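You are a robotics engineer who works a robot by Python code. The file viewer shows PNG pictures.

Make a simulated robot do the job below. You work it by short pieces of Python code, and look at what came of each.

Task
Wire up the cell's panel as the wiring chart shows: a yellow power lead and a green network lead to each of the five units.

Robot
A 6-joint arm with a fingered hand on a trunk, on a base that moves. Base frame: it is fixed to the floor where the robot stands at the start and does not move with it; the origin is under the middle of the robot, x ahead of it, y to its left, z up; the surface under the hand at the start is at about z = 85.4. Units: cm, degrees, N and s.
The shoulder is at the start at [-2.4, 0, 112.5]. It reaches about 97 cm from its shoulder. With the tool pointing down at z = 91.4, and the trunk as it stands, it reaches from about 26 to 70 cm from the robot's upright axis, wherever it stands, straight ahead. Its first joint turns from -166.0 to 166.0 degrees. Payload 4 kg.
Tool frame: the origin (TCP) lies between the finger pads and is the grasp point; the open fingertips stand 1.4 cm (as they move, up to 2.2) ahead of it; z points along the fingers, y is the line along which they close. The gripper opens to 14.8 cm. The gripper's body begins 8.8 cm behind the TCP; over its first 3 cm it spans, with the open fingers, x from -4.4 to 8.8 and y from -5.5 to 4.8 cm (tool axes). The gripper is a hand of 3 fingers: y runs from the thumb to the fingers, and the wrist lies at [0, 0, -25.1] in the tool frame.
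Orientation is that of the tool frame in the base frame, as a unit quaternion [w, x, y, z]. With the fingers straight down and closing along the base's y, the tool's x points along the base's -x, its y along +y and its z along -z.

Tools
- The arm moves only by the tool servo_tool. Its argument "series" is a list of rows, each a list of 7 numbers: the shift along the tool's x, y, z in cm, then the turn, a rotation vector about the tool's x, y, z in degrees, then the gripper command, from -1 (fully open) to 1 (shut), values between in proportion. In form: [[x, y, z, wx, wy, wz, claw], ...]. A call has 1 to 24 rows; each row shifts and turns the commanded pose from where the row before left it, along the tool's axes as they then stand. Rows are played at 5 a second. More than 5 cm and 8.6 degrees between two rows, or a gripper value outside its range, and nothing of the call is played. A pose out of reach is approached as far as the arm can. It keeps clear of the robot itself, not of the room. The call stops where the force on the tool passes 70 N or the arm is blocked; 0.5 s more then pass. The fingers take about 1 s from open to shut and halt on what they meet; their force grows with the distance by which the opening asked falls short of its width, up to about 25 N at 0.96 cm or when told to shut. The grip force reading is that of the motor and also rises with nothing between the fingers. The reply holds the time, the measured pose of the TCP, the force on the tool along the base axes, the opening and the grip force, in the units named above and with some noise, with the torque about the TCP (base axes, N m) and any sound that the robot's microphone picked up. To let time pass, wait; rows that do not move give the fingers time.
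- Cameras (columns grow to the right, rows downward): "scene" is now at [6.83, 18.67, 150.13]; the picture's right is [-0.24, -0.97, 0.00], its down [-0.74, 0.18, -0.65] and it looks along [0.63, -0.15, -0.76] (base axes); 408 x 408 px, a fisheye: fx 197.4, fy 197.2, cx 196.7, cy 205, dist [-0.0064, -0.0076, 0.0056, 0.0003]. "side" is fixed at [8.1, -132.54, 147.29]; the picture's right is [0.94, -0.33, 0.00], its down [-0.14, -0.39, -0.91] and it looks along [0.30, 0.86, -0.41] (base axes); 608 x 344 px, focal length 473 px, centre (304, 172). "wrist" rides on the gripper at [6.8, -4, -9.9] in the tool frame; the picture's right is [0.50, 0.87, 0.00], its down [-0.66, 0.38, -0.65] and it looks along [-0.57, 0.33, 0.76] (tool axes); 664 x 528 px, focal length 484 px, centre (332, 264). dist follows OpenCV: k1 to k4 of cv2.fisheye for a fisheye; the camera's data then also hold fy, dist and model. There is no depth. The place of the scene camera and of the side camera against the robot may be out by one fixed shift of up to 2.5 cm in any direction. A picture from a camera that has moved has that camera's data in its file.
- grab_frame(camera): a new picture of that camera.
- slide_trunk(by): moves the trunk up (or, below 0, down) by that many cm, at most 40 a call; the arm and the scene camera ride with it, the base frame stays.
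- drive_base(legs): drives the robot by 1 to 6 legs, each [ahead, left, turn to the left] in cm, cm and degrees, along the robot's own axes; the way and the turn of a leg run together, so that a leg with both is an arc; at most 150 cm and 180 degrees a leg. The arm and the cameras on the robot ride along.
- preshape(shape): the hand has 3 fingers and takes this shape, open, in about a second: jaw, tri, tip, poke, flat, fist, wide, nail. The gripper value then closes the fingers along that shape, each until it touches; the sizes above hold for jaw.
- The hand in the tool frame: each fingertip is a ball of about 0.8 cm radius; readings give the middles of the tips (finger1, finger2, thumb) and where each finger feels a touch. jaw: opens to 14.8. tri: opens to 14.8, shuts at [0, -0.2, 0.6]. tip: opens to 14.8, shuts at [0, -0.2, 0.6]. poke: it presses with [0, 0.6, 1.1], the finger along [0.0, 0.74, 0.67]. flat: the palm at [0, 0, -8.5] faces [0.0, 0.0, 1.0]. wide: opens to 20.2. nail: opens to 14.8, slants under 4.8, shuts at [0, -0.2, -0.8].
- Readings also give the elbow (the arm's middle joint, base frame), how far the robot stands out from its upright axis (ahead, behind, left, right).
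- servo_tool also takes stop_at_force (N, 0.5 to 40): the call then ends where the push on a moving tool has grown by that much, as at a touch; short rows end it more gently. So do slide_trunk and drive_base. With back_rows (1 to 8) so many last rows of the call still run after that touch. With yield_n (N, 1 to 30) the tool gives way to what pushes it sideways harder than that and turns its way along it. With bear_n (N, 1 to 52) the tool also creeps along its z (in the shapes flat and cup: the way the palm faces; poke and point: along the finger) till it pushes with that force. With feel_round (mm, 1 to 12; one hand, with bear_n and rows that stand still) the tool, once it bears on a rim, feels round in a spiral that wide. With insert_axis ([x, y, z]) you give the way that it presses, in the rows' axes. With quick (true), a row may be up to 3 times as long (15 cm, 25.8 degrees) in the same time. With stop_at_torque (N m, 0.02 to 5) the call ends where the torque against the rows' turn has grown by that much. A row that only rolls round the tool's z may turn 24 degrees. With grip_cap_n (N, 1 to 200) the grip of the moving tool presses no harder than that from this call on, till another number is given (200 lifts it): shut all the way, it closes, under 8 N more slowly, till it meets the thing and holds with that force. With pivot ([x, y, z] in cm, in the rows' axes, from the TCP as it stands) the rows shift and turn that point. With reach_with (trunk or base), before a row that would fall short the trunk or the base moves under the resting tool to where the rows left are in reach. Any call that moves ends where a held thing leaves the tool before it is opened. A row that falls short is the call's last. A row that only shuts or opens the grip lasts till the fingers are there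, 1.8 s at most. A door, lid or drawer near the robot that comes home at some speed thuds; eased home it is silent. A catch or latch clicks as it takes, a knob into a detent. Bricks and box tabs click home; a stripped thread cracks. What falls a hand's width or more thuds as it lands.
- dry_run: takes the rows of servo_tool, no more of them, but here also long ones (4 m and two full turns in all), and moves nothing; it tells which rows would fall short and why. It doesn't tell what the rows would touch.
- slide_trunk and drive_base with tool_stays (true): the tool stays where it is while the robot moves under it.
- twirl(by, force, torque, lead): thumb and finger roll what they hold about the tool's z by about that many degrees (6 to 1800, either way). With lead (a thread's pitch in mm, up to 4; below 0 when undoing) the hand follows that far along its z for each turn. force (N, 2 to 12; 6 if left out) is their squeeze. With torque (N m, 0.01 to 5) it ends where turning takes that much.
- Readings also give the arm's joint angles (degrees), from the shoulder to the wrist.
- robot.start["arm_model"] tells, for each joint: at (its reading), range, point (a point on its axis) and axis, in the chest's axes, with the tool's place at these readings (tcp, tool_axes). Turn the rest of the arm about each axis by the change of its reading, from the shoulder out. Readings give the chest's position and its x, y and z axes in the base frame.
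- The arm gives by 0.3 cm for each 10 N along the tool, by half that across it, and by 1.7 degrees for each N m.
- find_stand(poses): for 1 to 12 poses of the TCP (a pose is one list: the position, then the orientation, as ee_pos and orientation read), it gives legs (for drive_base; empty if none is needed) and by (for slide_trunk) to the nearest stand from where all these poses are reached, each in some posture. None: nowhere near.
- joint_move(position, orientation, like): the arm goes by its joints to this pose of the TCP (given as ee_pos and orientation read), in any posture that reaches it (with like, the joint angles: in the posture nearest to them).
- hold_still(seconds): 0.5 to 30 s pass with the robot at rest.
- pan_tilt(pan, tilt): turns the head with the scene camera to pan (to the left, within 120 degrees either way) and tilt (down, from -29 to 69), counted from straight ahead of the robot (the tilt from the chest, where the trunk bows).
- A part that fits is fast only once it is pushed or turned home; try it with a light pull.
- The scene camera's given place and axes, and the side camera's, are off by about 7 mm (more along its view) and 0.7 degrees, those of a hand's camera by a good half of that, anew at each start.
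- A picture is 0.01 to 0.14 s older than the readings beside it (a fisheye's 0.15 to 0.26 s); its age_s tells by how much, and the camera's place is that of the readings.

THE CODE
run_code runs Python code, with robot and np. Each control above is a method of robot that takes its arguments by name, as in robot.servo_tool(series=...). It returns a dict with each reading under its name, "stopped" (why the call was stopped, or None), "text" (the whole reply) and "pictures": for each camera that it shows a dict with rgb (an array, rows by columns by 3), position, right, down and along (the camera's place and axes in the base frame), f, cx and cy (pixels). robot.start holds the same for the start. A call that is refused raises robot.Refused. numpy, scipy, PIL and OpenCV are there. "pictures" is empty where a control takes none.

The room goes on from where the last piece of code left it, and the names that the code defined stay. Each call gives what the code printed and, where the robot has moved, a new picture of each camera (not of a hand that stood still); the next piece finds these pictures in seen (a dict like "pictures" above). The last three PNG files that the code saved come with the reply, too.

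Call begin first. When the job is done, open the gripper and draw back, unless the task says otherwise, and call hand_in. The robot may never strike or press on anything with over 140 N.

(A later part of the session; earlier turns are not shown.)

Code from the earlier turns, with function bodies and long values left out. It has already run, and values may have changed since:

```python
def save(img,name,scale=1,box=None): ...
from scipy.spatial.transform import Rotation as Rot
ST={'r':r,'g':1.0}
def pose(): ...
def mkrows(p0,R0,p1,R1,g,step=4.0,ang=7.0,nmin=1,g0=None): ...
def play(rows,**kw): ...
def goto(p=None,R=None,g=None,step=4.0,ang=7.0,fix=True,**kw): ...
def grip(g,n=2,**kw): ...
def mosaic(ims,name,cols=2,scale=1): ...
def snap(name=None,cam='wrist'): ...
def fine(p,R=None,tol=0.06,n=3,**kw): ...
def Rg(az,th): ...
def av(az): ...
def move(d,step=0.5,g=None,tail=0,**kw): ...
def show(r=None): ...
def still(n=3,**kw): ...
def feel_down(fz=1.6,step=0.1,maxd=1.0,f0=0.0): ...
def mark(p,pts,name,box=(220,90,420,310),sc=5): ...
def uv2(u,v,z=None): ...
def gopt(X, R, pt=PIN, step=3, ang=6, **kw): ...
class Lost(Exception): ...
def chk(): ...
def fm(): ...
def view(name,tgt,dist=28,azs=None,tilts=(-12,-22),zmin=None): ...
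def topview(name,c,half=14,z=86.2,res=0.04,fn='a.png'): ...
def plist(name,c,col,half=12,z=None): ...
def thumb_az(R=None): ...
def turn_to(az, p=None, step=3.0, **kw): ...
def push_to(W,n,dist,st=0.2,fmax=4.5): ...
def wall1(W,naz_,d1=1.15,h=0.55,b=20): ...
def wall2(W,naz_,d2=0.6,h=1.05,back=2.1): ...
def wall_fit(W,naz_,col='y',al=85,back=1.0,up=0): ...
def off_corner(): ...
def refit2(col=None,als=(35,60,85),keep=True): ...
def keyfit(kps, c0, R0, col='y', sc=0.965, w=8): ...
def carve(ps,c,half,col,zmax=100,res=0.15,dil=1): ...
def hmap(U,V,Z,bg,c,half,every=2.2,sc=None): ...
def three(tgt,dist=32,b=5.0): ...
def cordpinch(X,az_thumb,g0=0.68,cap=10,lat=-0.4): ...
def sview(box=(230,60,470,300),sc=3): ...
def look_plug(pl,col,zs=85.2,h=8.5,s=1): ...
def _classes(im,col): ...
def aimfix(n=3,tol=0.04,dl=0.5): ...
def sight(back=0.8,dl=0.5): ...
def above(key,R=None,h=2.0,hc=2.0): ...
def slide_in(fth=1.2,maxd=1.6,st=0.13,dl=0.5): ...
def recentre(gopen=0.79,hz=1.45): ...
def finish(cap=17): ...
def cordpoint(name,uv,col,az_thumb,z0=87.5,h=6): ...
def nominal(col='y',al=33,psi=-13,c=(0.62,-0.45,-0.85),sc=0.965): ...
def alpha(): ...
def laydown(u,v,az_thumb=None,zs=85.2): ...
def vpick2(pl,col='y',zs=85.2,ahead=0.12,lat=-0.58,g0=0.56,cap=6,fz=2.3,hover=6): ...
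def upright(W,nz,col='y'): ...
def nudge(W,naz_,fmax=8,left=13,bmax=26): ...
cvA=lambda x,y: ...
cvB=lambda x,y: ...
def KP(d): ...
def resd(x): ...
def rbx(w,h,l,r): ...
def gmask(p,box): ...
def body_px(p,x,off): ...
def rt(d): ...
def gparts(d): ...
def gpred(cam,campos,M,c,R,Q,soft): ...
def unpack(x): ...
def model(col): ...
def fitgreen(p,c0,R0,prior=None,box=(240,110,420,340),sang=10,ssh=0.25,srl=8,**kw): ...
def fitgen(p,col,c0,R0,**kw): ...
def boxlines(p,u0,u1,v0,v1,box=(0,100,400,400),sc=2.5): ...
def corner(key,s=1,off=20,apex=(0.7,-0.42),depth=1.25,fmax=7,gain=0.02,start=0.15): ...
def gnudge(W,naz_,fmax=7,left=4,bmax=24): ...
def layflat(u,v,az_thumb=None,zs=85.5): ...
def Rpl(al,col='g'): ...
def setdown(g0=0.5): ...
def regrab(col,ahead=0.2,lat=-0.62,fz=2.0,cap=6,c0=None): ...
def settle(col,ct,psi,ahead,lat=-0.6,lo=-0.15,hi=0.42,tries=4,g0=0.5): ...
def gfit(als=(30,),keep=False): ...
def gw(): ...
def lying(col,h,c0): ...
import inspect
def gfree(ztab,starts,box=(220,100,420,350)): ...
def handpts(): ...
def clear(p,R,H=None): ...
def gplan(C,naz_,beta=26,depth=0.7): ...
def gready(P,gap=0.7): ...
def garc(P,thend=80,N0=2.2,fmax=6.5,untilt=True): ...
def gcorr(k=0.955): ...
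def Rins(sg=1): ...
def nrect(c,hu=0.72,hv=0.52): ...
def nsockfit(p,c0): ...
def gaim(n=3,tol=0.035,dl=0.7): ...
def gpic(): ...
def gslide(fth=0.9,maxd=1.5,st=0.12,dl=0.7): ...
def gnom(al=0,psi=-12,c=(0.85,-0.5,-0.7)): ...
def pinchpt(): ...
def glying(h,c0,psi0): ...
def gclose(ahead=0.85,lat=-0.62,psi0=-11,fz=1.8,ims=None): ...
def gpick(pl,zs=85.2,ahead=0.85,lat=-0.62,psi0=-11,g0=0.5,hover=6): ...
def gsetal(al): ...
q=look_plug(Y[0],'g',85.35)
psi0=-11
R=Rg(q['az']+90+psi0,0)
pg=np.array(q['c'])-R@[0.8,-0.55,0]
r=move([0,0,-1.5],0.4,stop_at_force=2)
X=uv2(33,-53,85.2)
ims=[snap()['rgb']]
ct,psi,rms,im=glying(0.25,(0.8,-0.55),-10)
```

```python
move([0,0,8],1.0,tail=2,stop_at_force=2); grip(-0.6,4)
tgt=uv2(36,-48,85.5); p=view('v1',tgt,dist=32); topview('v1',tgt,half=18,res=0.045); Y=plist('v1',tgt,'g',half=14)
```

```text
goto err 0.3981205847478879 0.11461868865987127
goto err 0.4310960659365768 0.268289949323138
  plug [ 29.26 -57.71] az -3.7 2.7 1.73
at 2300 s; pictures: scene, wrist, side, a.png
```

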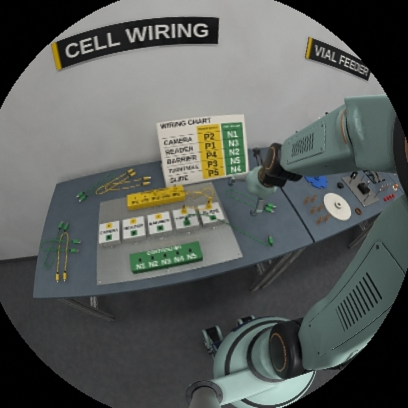

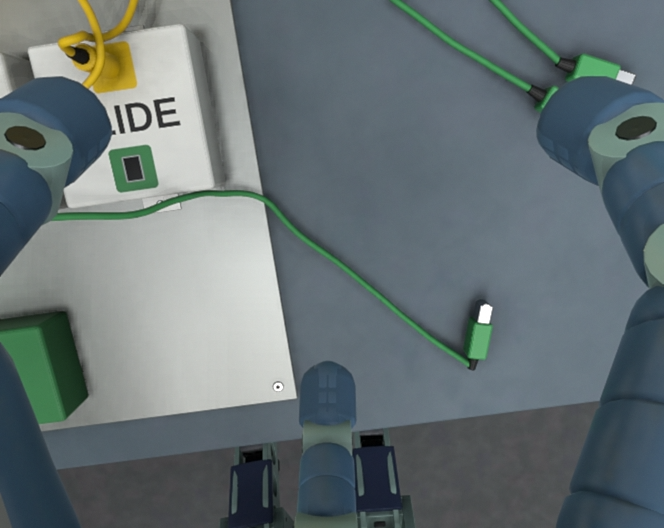

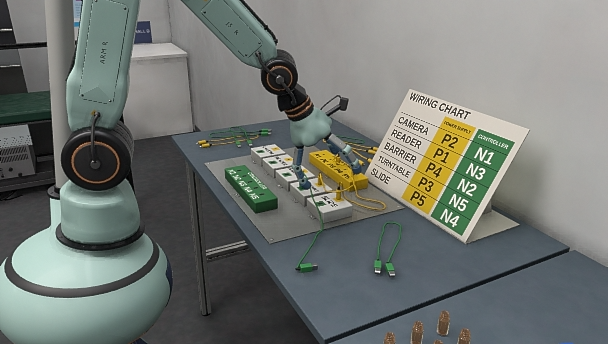

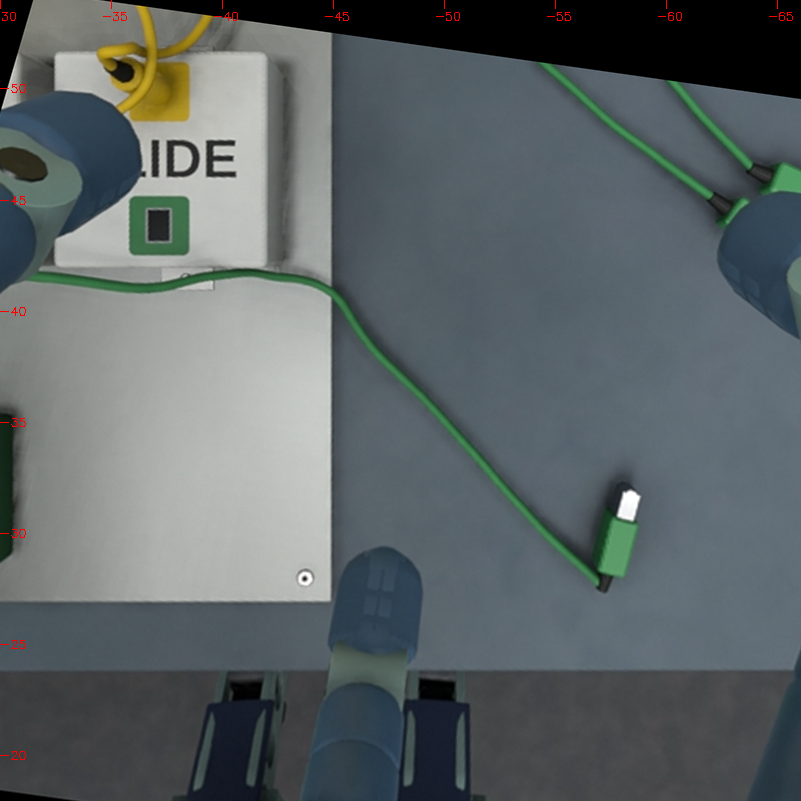

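```python
def swing(pl,daz,zs=85.2,rad=3.8,lead=2.0):
    # push the nose round the cord joint with the two closed fingers; daz<0 clockwise
    J=np.array(pl['c'])-1.8*av(pl['az']); J[2]=zs; sg=np.sign(daz); off=np.degrees(np.arcsin(lead/np.hypot(rad,lead)))
    def PR(a,l):
        t=av(a+90*sg); return J+rad*av(a)-t*l, Rg(a-90*sg,0)
    grip(0.98,6,grip_cap_n=5); p,R=PR(pl['az'],lead); turn_to(pl['az']-90*sg,p+[0,0,6]); goto(p+[0,0,1.8],R,step=1.5); fine(p+[0,0,1.8],R)
    ims=[snap()['rgb']]; move([0,0,-1.4],0.35,stop_at_force=2.5); ok,f=feel_down(1.0,0.12,1.0); z=pose()[0][2]; print('touch',ok,z)
    if not ok or abs(z-zs+0.15)>0.45: raise Lost('odd touch')
    z+=0.25; move([0,0,0.25],0.25); rows=[]; p0,R0=pose()
    for a in np.linspace(pl['az'],pl['az']+daz,int(abs(daz)/6)+1):
        p,R=PR(a,1.55); p[2]=z; rows+=mkrows(p0,R0,p,R,ST['g'],step=0.45); p0,R0=p,R
    play(rows+[[0,0,0,0,0,0,ST['g']]]*2,stop_at_force=4); ims.append(snap()['rgb'])
    move(-R0[:,1]*0.7,0.35); move([0,0,7],1.0,tail=2); return ims
ims=swing(Y[0],-72); grip(0.0,5); still(2); p=snap('v2'); ims.append(p['rgb']); mosaic(ims,'a.png',3); Y=plist('v2',Y[0]['c'],'g',half=7)
```

```text
goto err 0.38057504278066806 0.25741687584449596
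goto err 0.34212387486348395 0.23047665012275625
STOPPED: stopped in row 4: the force on the tool changed by as much as was asked; the commanded pose now lies on the row's line, as far along as the tool got
touch True 86.49
Traceback (most recent call last):
  File "code215", line 14, in <module>
    ims=swing(Y[0],-72); grip(0.0,5); still(2); p=snap('v2'); ims.append(p['rgb']); mosaic(ims,'a.png',3); Y=plist('v2',Y[0]['c'],'g',half=7)
  File "code215", line 8, in swing
    if not ok or abs(z-zs+0.15)>0.45: raise Lost('odd touch')
                                      ^^^^^^^^^^^^^^^^^^^^^^^
Lost: odd touch
at 2314 s; pictures: scene, wrist, side
```

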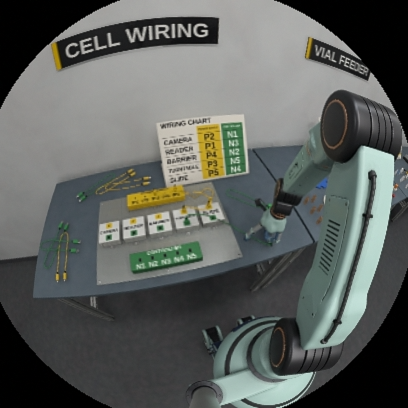

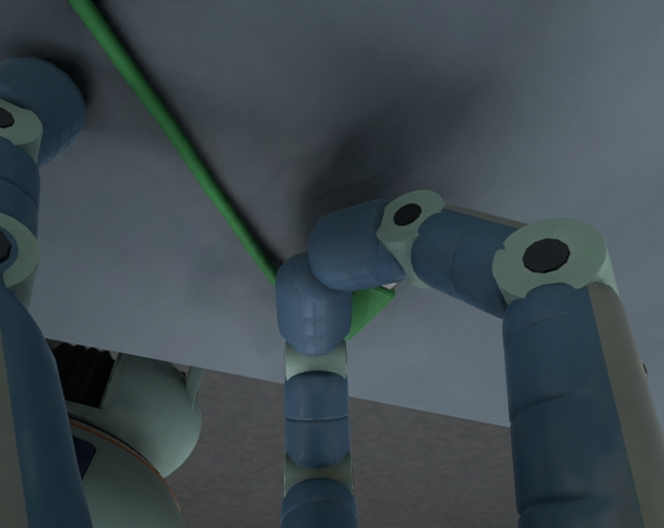

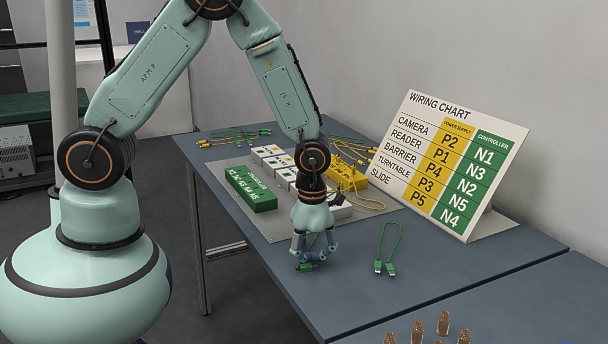

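```python
show(); print(ST['r']['text']); move([0,0,6],1.0,tail=3); show(); still(5); show()
```

```text
2314.3 ee [38.77, -51.45, 86.49] F [0.19, -0.61, 1.92] w 7.04 gf 4.9 tips [[0.62, 0.15, -0.86], [-0.48, -0.01, -0.76], [0.01, -7.42, 0.84]] touch [None, None, [0.05, -7.91, 1.5]]
time: 2314.3
ee_pos: [38.77, -51.45, 86.49]
orientation: [-0.001, 0.999, -0.034, 0.0]
contact_force: [0.3, 0.0, 2.1]
mean force: [0.19, -0.61, 1.92]
torque: [0.18, 0.01, -0.02]
grip_width: 7.04
gripper_force: 4.9
shape: nail
fingertips: [[0.62, 0.15, -0.86], [-0.48, -0.01, -0.76], [0.01, -7.42, 0.84]]
touch: [-, -, [0.05, -7.91, 1.5]]
joint angles: [22.9, 26.3, 0.0, 123.4, 7.4, 23.6, 72.2]
elbow: [22.4, -45.74, 141.93]
joints allow a turn about the tool's z of: [100.0, -240.0]
trunk travel left (down, up): [-27.6, 4.1]
robot x, y, heading: [1.87, -40.27, 7.8]
stands out: [45.5, 27.8, 35.0, 26.0]
chest position: [-3.6, -41.39, 113.02]
chest axes: [[0.9819, 0.1364, -0.1316], [-0.1376, 0.9905, 0.0], [0.1303, 0.0181, 0.9913]]
head pan, tilt: [-13.9, 50.0]
2318.2 ee [38.85, -51.55, 92.42] F [-0.06, -0.46, 0.15] w 7.04 gf 4.9 tips [[0.62, 0.15, -0.86], [-0.48, -0.01, -0.76], [0.01, -7.42, 0.84]] touch None
2319.3 ee [38.84, -51.55, 92.41] F [-0.12, -0.07, -0.06] w 7.04 gf 4.5 tips [[0.62, 0.15, -0.86], [-0.48, -0.01, -0.76], [0.01, -7.42, 0.84]] touch None
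at 2319 s; pictures: scene, wrist, side
```

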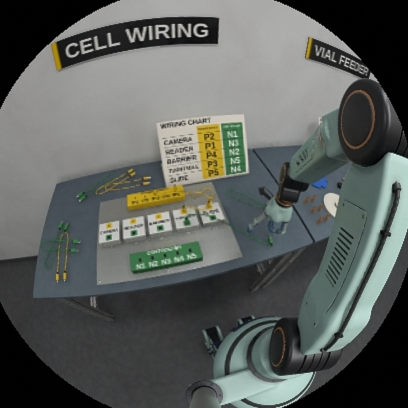

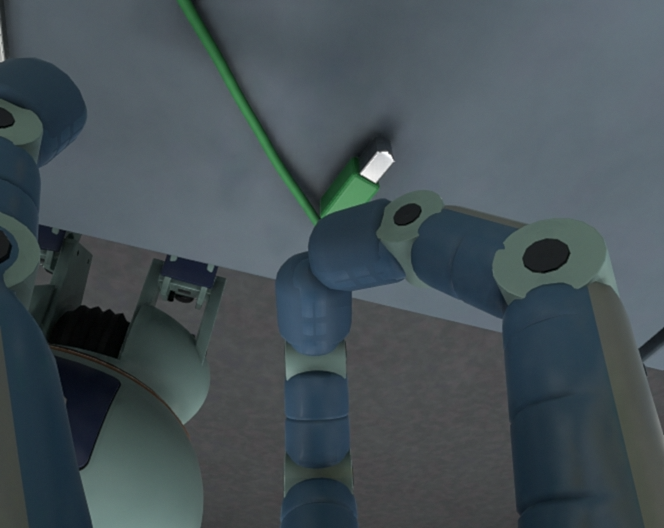

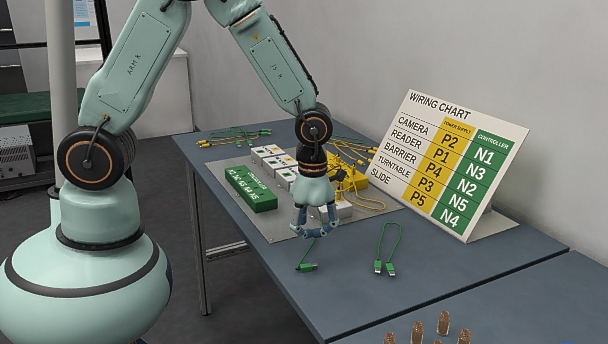

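```python
move([0,0,2],1.0); grip(-0.6,5); show()
for i in range(6): grip(0.98,1,grip_cap_n=5); show()
grip(0.5,4); show(); grip(0.98,4); show()
```

```text
2324.3 ee [38.96, -51.49, 94.56] F [-0.05, 0.0, -0.15] w 11.61 gf 0.0 tips [[5.81, 3.3, 0.61], [-5.87, 3.36, 0.55], [-0.09, -6.68, 0.6]] touch None
2329.8 ee [38.96, -51.5, 94.56] F [-0.05, 0.03, 0.06] w 7.03 gf 0.1 tips [[0.55, 0.14, -0.67], [-0.56, 0.29, -0.72], [0.0, -7.71, 0.59]] touch None
2330.3 ee [38.96, -51.5, 94.56] F [-0.47, 0.43, 0.01] w 6.88 gf 0.0 tips [[0.55, 0.14, -0.67], [-0.56, 0.29, -0.72], [-0.02, -7.65, 0.59]] touch None
2330.6 ee [38.96, -51.49, 94.56] F [-0.49, -0.44, -0.42] w 6.87 gf 0.1 tips [[0.55, 0.14, -0.67], [-0.56, 0.29, -0.72], [0.0, -7.52, 0.62]] touch None
2331.2 ee [38.96, -51.5, 94.56] F [-0.02, -0.07, 0.03] w 7.11 gf 5.5 tips [[0.64, 0.14, -0.83], [-0.58, 0.21, -0.71], [-0.04, -7.55, 0.76]] touch None
2331.5 ee [38.96, -51.49, 94.56] F [-0.49, -0.15, 0.33] w 7.11 gf 5.4 tips [[0.62, 0.01, -0.78], [-0.6, 0.08, -0.71], [0.07, -7.37, 0.75]] touch None
2331.8 ee [38.96, -51.49, 94.56] F [-0.01, -0.03, -0.12] w 7.11 gf 5.0 tips [[0.62, 0.01, -0.78], [-0.6, 0.08, -0.71], [0.07, -7.37, 0.75]] touch None
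2337.6 ee [38.96, -51.49, 94.56] F [0.12, 0.01, -0.2] w 8.41 gf 4.4 tips [[1.81, 0.91, -1.01], [-1.79, 1.19, -1.0], [0.02, -6.3, 0.66]] touch None
2343.4 ee [38.96, -51.49, 94.56] F [-0.08, -0.06, -0.05] w 7.07 gf 5.2 tips [[0.63, -0.04, -0.66], [-0.62, 0.08, -0.72], [-0.06, -7.47, 0.76]] touch None
at 2343 s; pictures: scene, wrist, side
```

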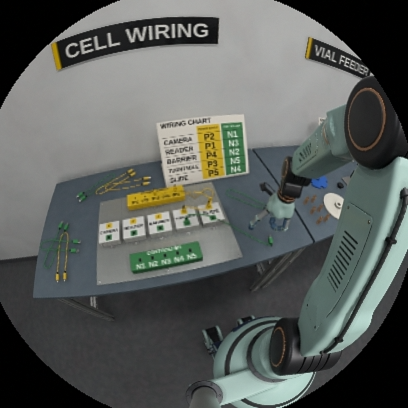

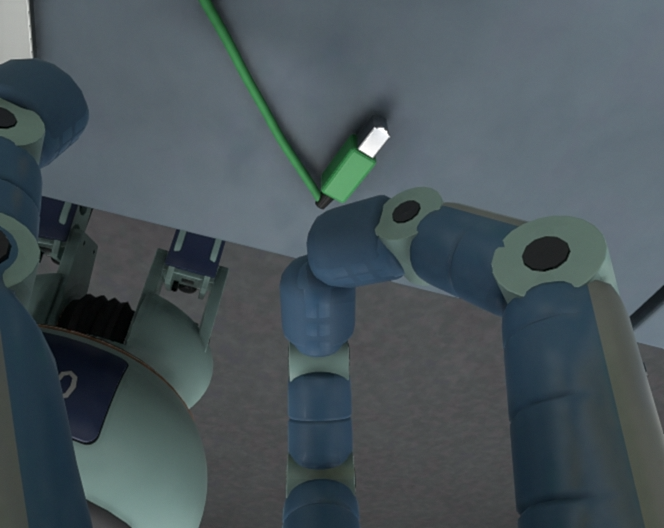

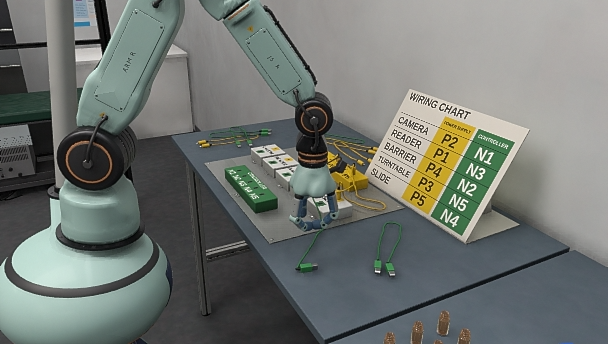

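```python
grip(-0.6,5); show(); grip(0.55,4); show(); grip(0.8,3); show(); grip(0.98,3); show()
```

```text
2347.6 ee [38.96, -51.49, 94.56] F [-0.07, 0.0, 0.14] w 11.59 gf 0.0 tips [[5.85, 3.23, 0.58], [-5.83, 3.2, 0.68], [0.05, -6.79, 0.6]] touch None
2350.2 ee [38.96, -51.49, 94.56] F [-0.15, -0.12, -0.04] w 3.38 gf 0.1 tips [[2.07, 1.17, -0.81], [-2.14, 1.17, -0.84], [-0.02, -2.41, -0.79]] touch None
2352.0 ee [38.96, -51.49, 94.56] F [-0.09, -0.05, -0.01] w 1.53 gf 0.0 tips [[1.32, 0.83, -0.79], [-1.3, 0.71, -0.75], [-0.02, -1.59, -0.78]] touch None
2353.2 ee [38.96, -51.49, 94.56] F [0.13, -0.15, 0.12] w 0.01 gf 5.0 tips [[0.66, 0.44, -0.59], [-0.68, 0.41, -0.59], [0.06, -0.69, -0.82]] touch None
at 2353 s; pictures: scene, wrist, side
```

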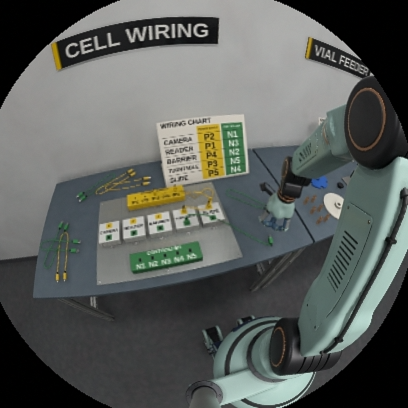

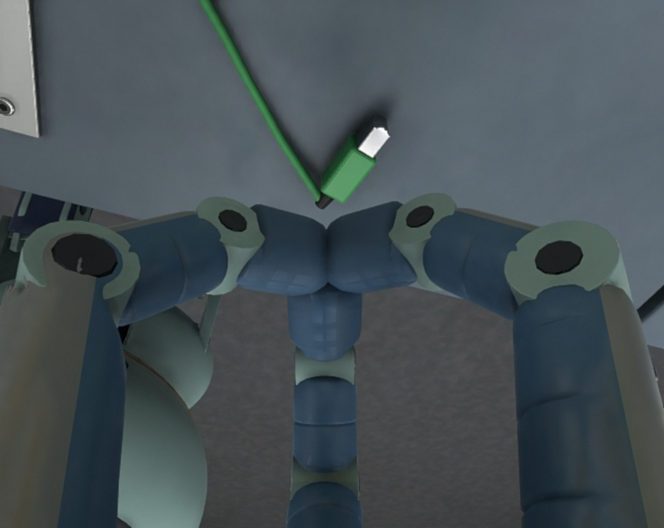

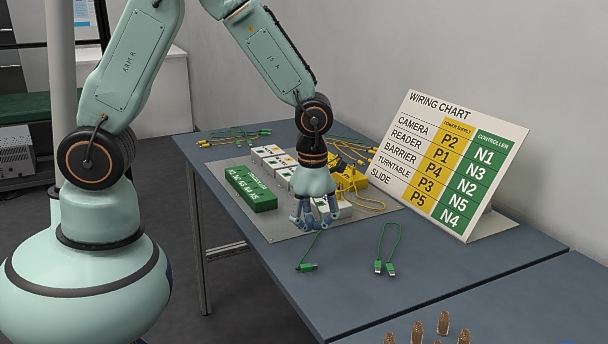

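```python
src=inspect.getsource(swing).replace("grip(0.98,6,grip_cap_n=5);","shut();"); 
def shut():
    if ST['g']<0.45: grip(0.55,4,grip_cap_n=6)
    if ST['g']<0.85: grip(0.9,4,grip_cap_n=6)
def swing(pl,daz,zs=85.2,rad=3.8,lead=2.0):
    # push the nose round the cord joint with the two closed fingers; daz<0 clockwise
    J=np.array(pl['c'])-1.8*av(pl['az']); J[2]=zs; sg=np.sign(daz)
    def PR(a,l):
        t=av(a+90*sg); return J+rad*av(a)-t*l, Rg(a-90*sg,0)
    shut(); p,R=PR(pl['az'],lead); turn_to(pl['az']-90*sg,p+[0,0,6]); goto(p+[0,0,1.8],R,step=1.5); fine(p+[0,0,1.8],R)
    ims=[snap()['rgb']]; move([0,0,-1.4],0.35,stop_at_force=2.5); ok,f=feel_down(1.0,0.12,1.0); z=pose()[0][2]; print('touch',ok,z)
    if not ok or abs(z-zs+0.15)>0.45: raise Lost('odd touch')
    z+=0.25; move([0,0,0.25],0.25); rows=[]; p0,R0=pose()
    for a in np.linspace(pl['az'],pl['az']+daz,int(abs(daz)/6)+1):
        p,R=PR(a,1.55); p[2]=z; rows+=mkrows(p0,R0,p,R,ST['g'],step=0.45); p0,R0=p,R
    play(rows+[[0,0,0,0,0,0,ST['g']]]*2,stop_at_force=4); ims.append(snap()['rgb'])
    move(-R0[:,1]*0.7,0.35); move([0,0,7],1.0,tail=2); return ims
ims=swing(Y[0],-72); grip(0.0,5); still(2); p=snap('v2'); ims.append(p['rgb']); mosaic(ims,'a.png',3); Y=plist('v2',Y[0]['c'],'g',half=7)
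```

```text
goto err 0.3626430750703319 0.46176027089104404
STOPPED: stopped in row 5: the force on the tool changed by as much as was asked; the commanded pose now lies on the row's line, as far along as the tool got
touch True 86.05
Traceback (most recent call last):
  File "code219", line 18, in <module>
    ims=swing(Y[0],-72); grip(0.0,5); still(2); p=snap('v2'); ims.append(p['rgb']); mosaic(ims,'a.png',3); Y=plist('v2',Y[0]['c'],'g',half=7)
  File "code219", line 12, in swing
    if not ok or abs(z-zs+0.15)>0.45: raise Lost('odd touch')
                                      ^^^^^^^^^^^^^^^^^^^^^^^
Lost: odd touch
at 2361 s; pictures: scene, wrist, side
```

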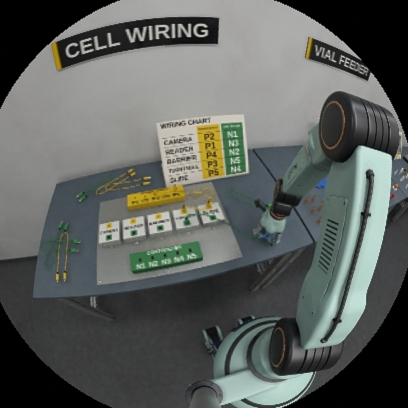

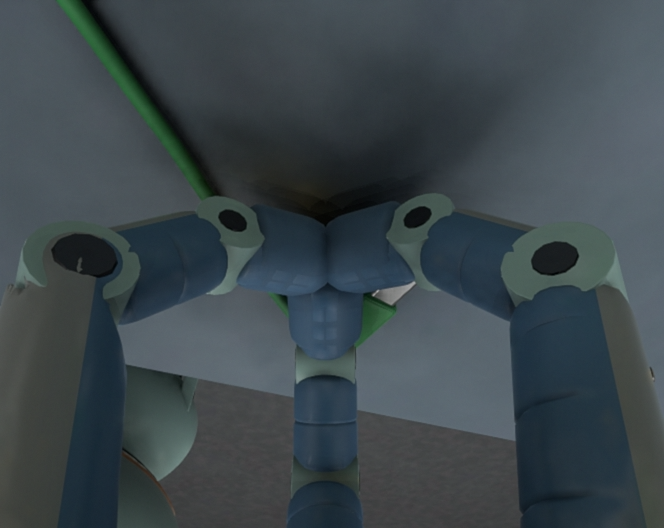

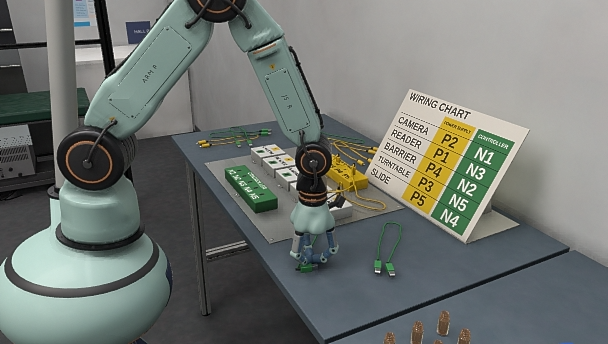

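```python
show(); d=av(Y[0]['az']-90); out=[]
move([0,0,0.1],0.1,tail=2)
for j in range(9):
    f=fm(); dz=float(np.clip((f[2]-0.8)*0.04,-0.03,0.15))+(0.08 if j<5 else 0)
    move(d*0.2+[0,0,dz],0.4,tail=2); out.append('%.2f %s'%(pose()[0][2],np.round(fm(),1)))
print(out); move([0,0,7],1.0,tail=2); grip(0.0,5); still(2); p=snap('v2'); Y=plist('v2',Y[0]['c'],'g',half=7)
```

```text
2361.1 ee [38.89, -51.54, 86.05] F [-0.01, 0.5, 5.24] w 0.01 gf 4.8 tips [[0.61, 0.4, -0.71], [-0.6, 0.29, -0.71], [0.06, -0.69, -0.82]] touch [None, [-2.34, 1.37, -0.37], None]
['85.98 [-0.1  0.1  0.6]', '86.16 [-0.1  0.1  0.3]', '86.19 [0.1 0.1 0.2]', '86.30 [ 0.4 -0.1  0.2]', '86.22 [-0.4 -0.1  0.5]', '86.49 [ 0.1 -0.  -0.1]', '86.42 [0.2 0.7 0.6]', '86.41 [0.4 0.1 0.3]', '86.37 [0.1 0.6 1. ]']
  plug [ 29.08 -58.74] az -20.2 2.75 1.88
at 2373 s; pictures: scene, wrist, side
```

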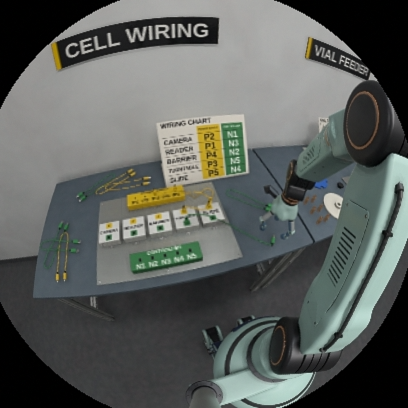

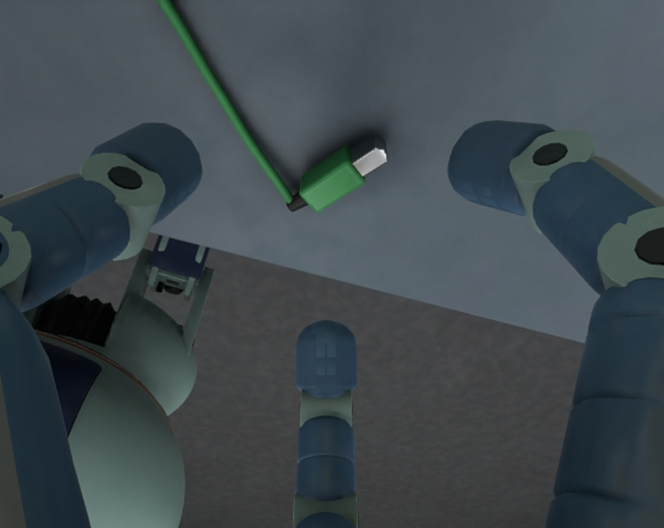

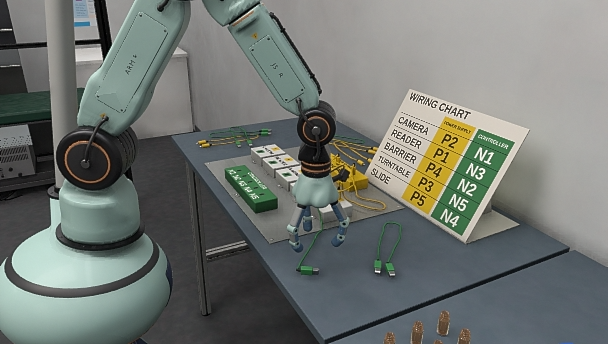

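```python
def thumbto(X,azt,h=6,g=0.35):
    grip(g,4,grip_cap_n=6) if abs(ST['g']-g)>0.045 else None
    t=np.array(ST['r']['fingertips'][2]); t=np.array([0,t[1],0]); R=Rg(azt,0); p=np.array(X)-R@t
    turn_to(azt,p+[0,0,h]); goto(p+[0,0,1.2],R,step=1.5,stop_at_force=3); fine(p+[0,0,1.2],R); return p,R
def topple(pl,side=-1,zs=85.2,fwd=0.2):
    d=av(pl['az']+90*side); X=np.array(pl['c'])+d*0.3+av(pl['az'])*fwd; X[2]=zs+1.45
    p,R=thumbto(X,pl['az']-90*side); ims=[mark(snap(),[(X,(255,0,0))],None,(120,100,420,360),2)]
    move([0,0,-0.9],0.3,stop_at_force=2); ok,f=feel_down(1.3,0.08,0.9); print('touch',ok,pose()[0][2],ST['r'].get('touch'),ST['r']['fingertips'][2])
    ims.append(mark(snap(),[],None,(120,100,420,360),2)); out=[]
    for j in range(9):
        dz=float(np.clip((fm()[2]-1.6)*0.04,-0.05,0.1)); move(d*0.2+[0,0,dz],0.4,tail=2); out.append('%.2f %s'%(pose()[0][2],np.round(fm(),1)))
    print(out); ims.append(mark(snap(),[],None,(120,100,420,360),2)); move(d*0.3+[0,0,0.6],0.3); move([0,0,6.5],1.0,tail=3); return ims
ims=topple(Y[0]); p=snap('v2'); ims.append(mark(p,[],None,(120,40,420,300),2)); mosaic(ims,'a.png',4); Y=plist('v2',Y[0]['c'],'g',half=7)
```

```text
touch True 86.54 [None, None, [0.26, -3.11, 0.02]] [0.05, -3.13, -0.85]
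['86.47 [0.1 0.2 2.1]', '86.57 [0.2 0.3 3.3]', '86.69 [0.1 0.2 5.6]', '86.78 [-0.2 -0.4  2.1]', '86.67 [-0.2 -0.4  0.3]', '86.67 [-0.2  0.1 -0.6]', '86.65 [ 0.2 -0.4 -0.1]', '86.58 [ 0.5  0.  -0.1]', '86.58 [0.4 0.3 0.1]']
  plug [ 29.08 -58.8 ] az -28.4 2.67 1.37
at 2398 s; pictures: scene, wrist, side
```

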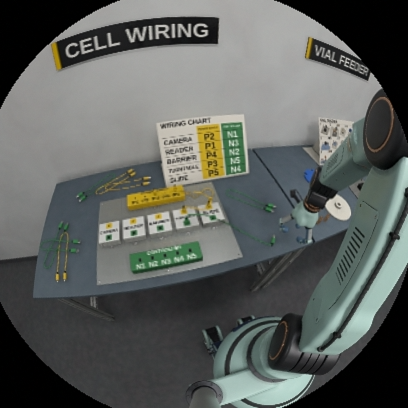

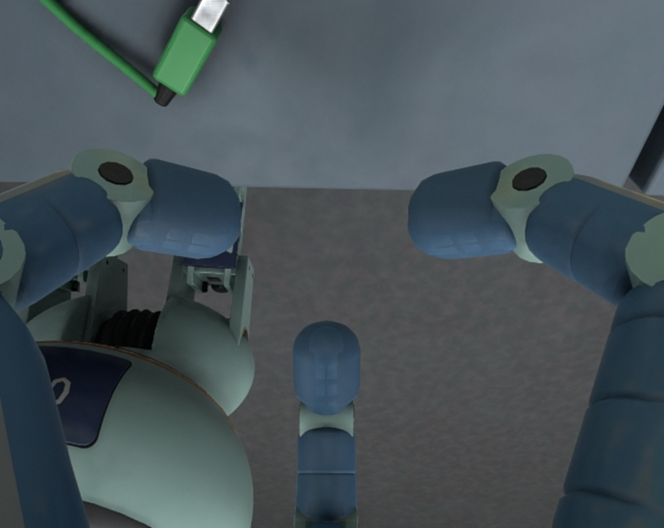

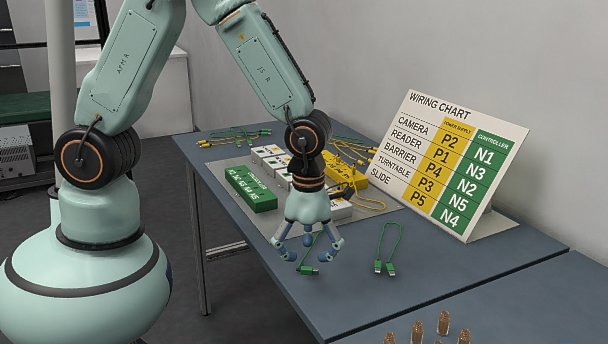

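View /workdir/runs/start0/a.png

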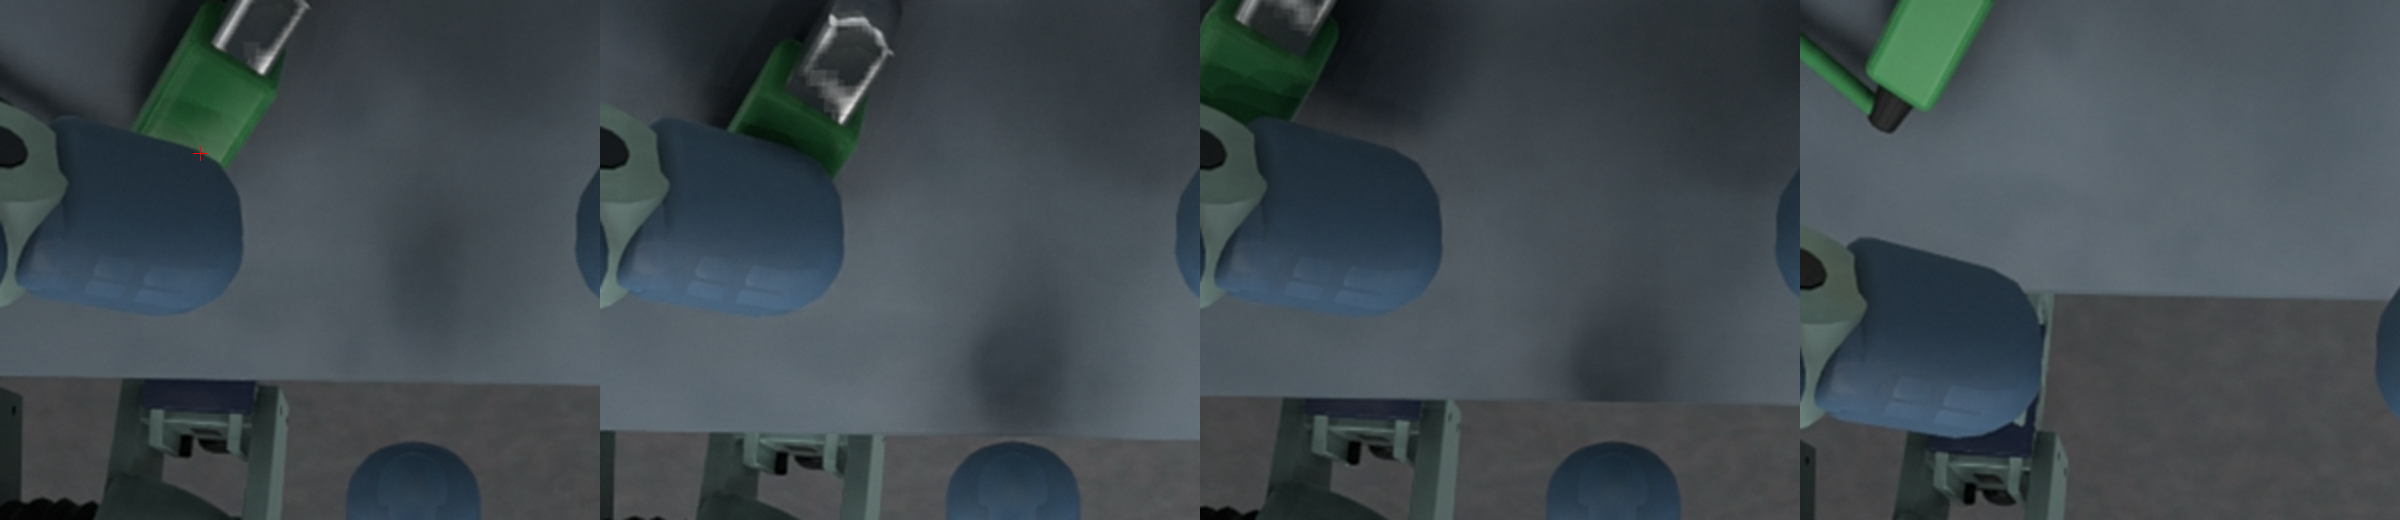

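```python
def topple2(pl,side=-1,zs=85.2,fwd=0.1,zt=85.03):
    d=av(pl['az']+90*side); X=np.array(pl['c'])-d*1.85+av(pl['az'])*fwd; X[2]=zs+0.8
    p,R=thumbto(X,pl['az']-90*side); B=(130,100,400,340); ims=[]
    p[2]=zt+0.38; fine(p,R,step=0.4,stop_at_force=2); ims.append(mark(snap(),[],None,B,1.8))
    move(d*0.4,0.2,tail=1)
    for j in range(2):
        move(d*0.85+[0,0,0.42-0.1*j],0.17,tail=2); ims.append(mark(snap(),[],None,B,1.8))
    move(-d*0.3+[0,0,0.6],0.3); move([0,0,6.5],1.0,tail=3); return ims
Y[0]['az']=-28.4; ims=topple2(Y[0]); p=snap('v2'); ims.append(mark(p,[],None,(120,0,390,240),1.8)); mosaic(ims,'a.png',4); Y=plist('v2',Y[0]['c'],'g',half=7)
```

```text
plug [ 27.56 -59.59] az -71.2 2.76 1.75
at 2414 s; pictures: scene, wrist, side, a.png
```

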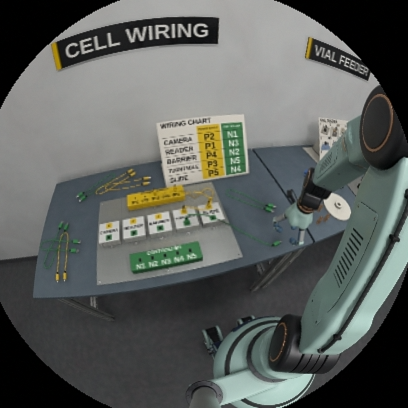

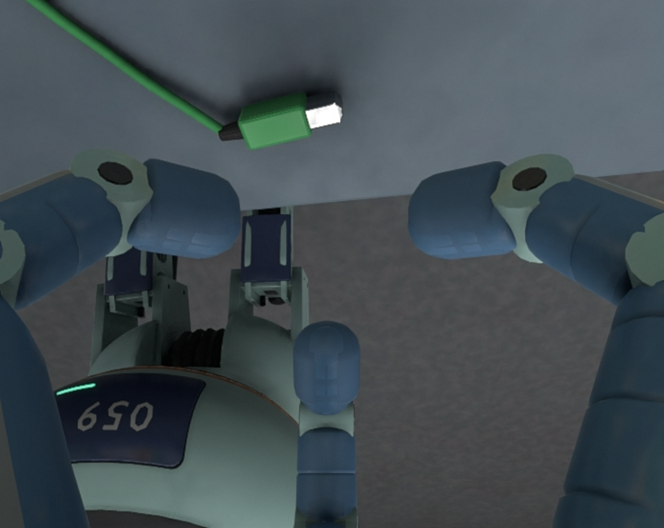

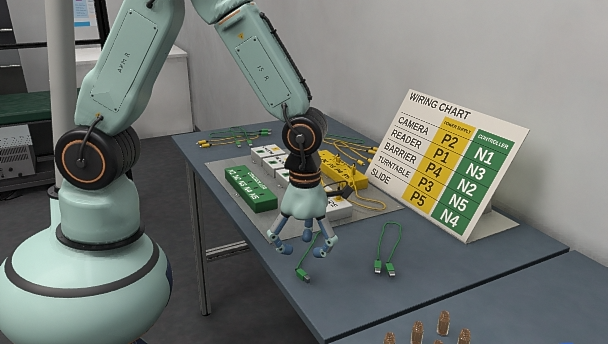

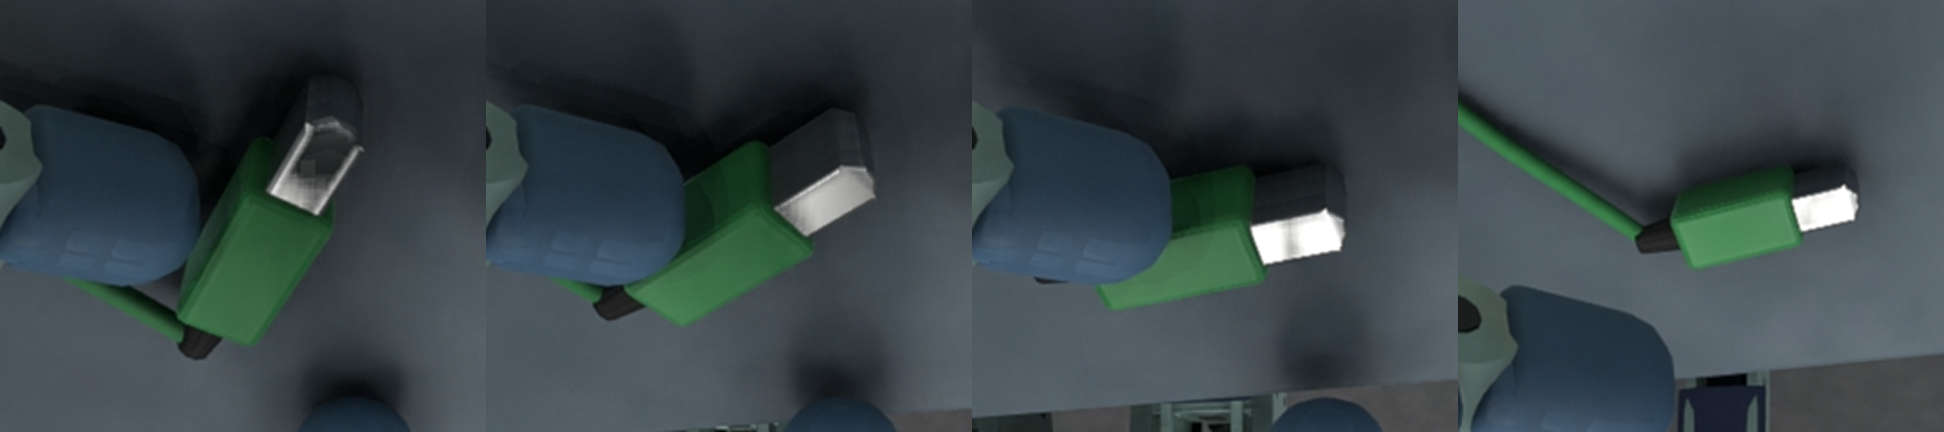

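```python
q=look_plug(Y[0],'g',85.35); ST['roll']=90
def gpick(pl,zs=85.2,ahead=0.85,lat=-0.62,psi0=-11,g0=0.5,hover=6,roll=0):
    ST['roll']=roll; R=Rg(pl['az']+90+psi0,0); grip(g0,3,grip_cap_n=6) if abs(ST['g']-g0)>0.045 else None
    pg=np.array(pl['c'])-R@[ahead,lat,0]; pg[2]=zs
    goto(pg+[0,0,hover],R); r=goto(pg+[0,0,2.3],R,step=1.5,stop_at_force=5)
    if r['stopped']: raise Lost('stopped')
    fine(pg+[0,0,2.3],R); r=move([0,0,-1.9],0.4,stop_at_force=3)
    ok,f=feel_down(1.0,0.12,1.2); z0=pose()[0][2]; print('touch at',round(z0,2),ST['r'].get('touch'))
    if not ok or abs(z0-zs+0.15)>0.45: show(); raise Lost('odd touch')
    move([0,0,0.3],0.3,tail=2); gclose(ahead,lat,psi0)
gpick(q,ahead=0.12,lat=-0.52,psi0=0,g0=0.54,roll=90)
```

```text
plug [ 27.59 -59.6 ] az -72.3 2.64 1.6 moved [ 0.04 -0.01]
touch at 84.97 [[1.63, 1.21, -0.07], [-1.8, 0.92, -0.04], [-0.01, -2.52, 0.0]]
lying c [ 0.17 -0.59 -0.5 ] psi 3.5 k 1.030 rms 0.22 roll 90
lying c [ 0.08 -0.51 -0.5 ] psi -0.1 k 1.027 rms 0.21 roll 90
2436.9 ee [34.94, -55.46, 84.91] F [-0.05, -0.14, 1.03] w 1.82 gf 6.5 tips [[1.01, 0.82, -1.05], [-1.2, 0.83, -0.98], [0.02, -1.76, -0.83]] touch [[1.06, 0.06, -0.66], [-1.15, 0.05, -0.72], [0.02, -1.1, -0.81]]
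2439.2 ee [34.83, -55.42, 85.69] F [-0.27, -0.07, -0.03] w 1.71 gf 5.6 tips [[1.08, 0.69, -0.84], [-1.18, 0.67, -0.91], [0.02, -1.76, -0.83]] touch [[1.06, 0.04, -0.57], [-1.03, 0.06, -0.74], [-0.02, -1.3, -0.77]]
alpha -2 psi -1 yaw -0.7 rms 0.19 T [ 2.88 -0.72 -1.14] c [ 0.44 -0.7  -1.07] w [0.01 0.99 0.12]
at 2439 s; pictures: scene, wrist, side, pick.png
```

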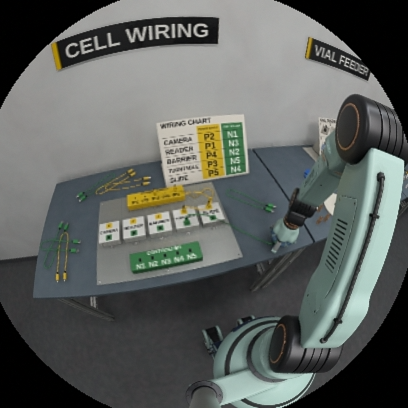

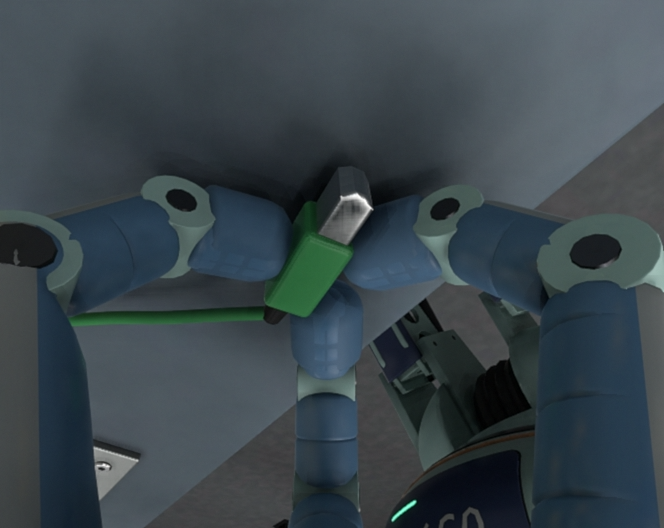

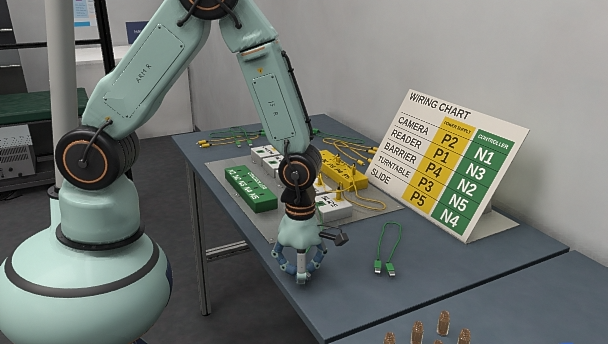

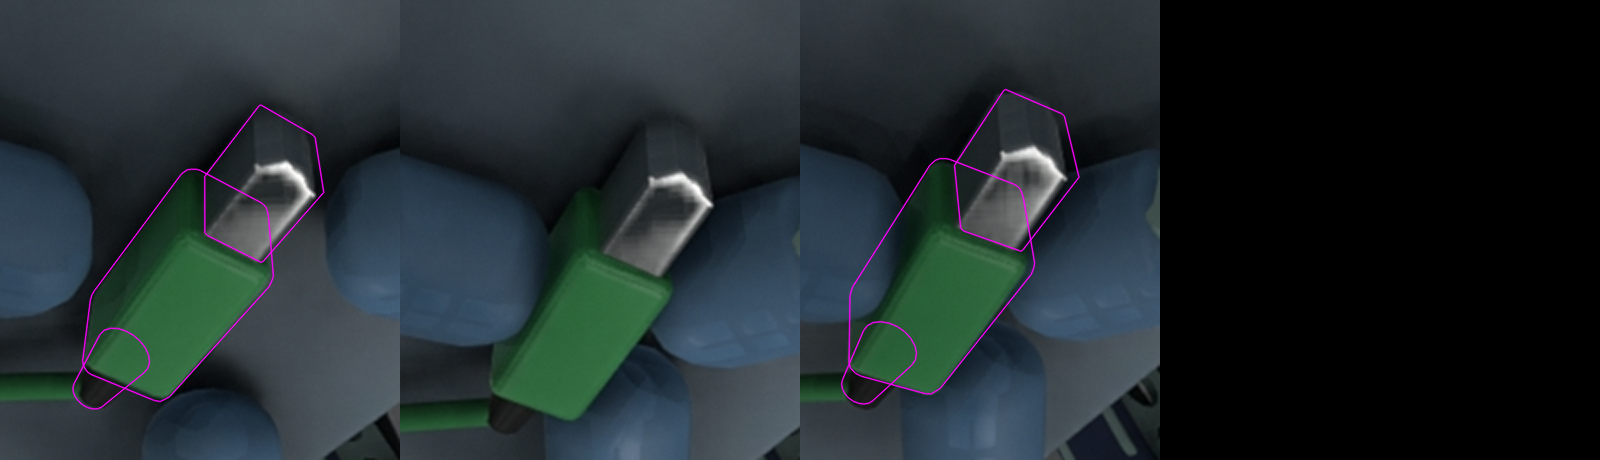

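```python
def flip(X,azt=None,zs=85.2,b=30):
    azt=thumb_az() if azt is None else azt; R0=Rg(azt,0); R=R0@Rot.from_rotvec([np.radians(b),0,0]).as_matrix(); pc=np.array([0.2,-0.55,-0.8]); d=R0[:,1]; B=(200,110,440,350); ims=[]
    X=np.r_[X[:2],zs]; move([0,0,max(0,zs+3-pose()[0][2])+0.01],1.0); gopt(X+[0,0,3.2],R,pc,step=1.2,ang=5); chk()
    gopt(X+[0,0,1.9],R,pc,step=0.4,stop_at_force=2); ok,f=feel_down(1.0,0.12,1.2); show(); ims.append(mark(snap(),[],None,B,2))
    move([0,0,0.2],0.2,tail=1); grip(0.73,3); show(); ims.append(mark(snap(),[],None,B,2))
    move(d*0.9,0.15,tail=2); ims.append(mark(snap(),[],None,B,2)); move(d*0.6+[0,0,0.5],0.15,tail=1); grip(0.6,2); ims.append(mark(snap(),[],None,B,2))
    move([0,0,2],0.5); goto(pose()[0]+[0,0,5.5],R0,step=1.5); return ims
ims=flip(uv2(33,-59,85.2)); mosaic(ims,'a.png',4); grip(0.2,4); p=snap('v2'); Y=plist('v2',uv2(32,-59,85.2),'g',half=7)
```

```text
2449.9 ee [40.2, -53.86, 85.61] F [0.16, -0.6, 3.3] w 1.73 gf 5.0 tips [[1.18, 0.61, -0.91], [-1.18, 0.67, -0.91], [0.02, -1.76, -0.83]] touch [[1.07, 0.03, -0.69], [-1.05, 0.12, -0.63], [-0.08, -1.33, -0.8]]
2451.4 ee [40.41, -53.89, 85.63] F [-0.02, -0.15, -0.38] w 1.89 gf 0.1 tips [[1.28, 0.8, -0.93], [-1.31, 0.8, -0.95], [0.04, -2.1, -0.82]] touch [None, None, [-0.09, -1.14, -0.86]]
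  plug [ 32.03 -61.56] az -95.9 2.71 1.65
at 2460 s; pictures: scene, wrist, side, a.png
```

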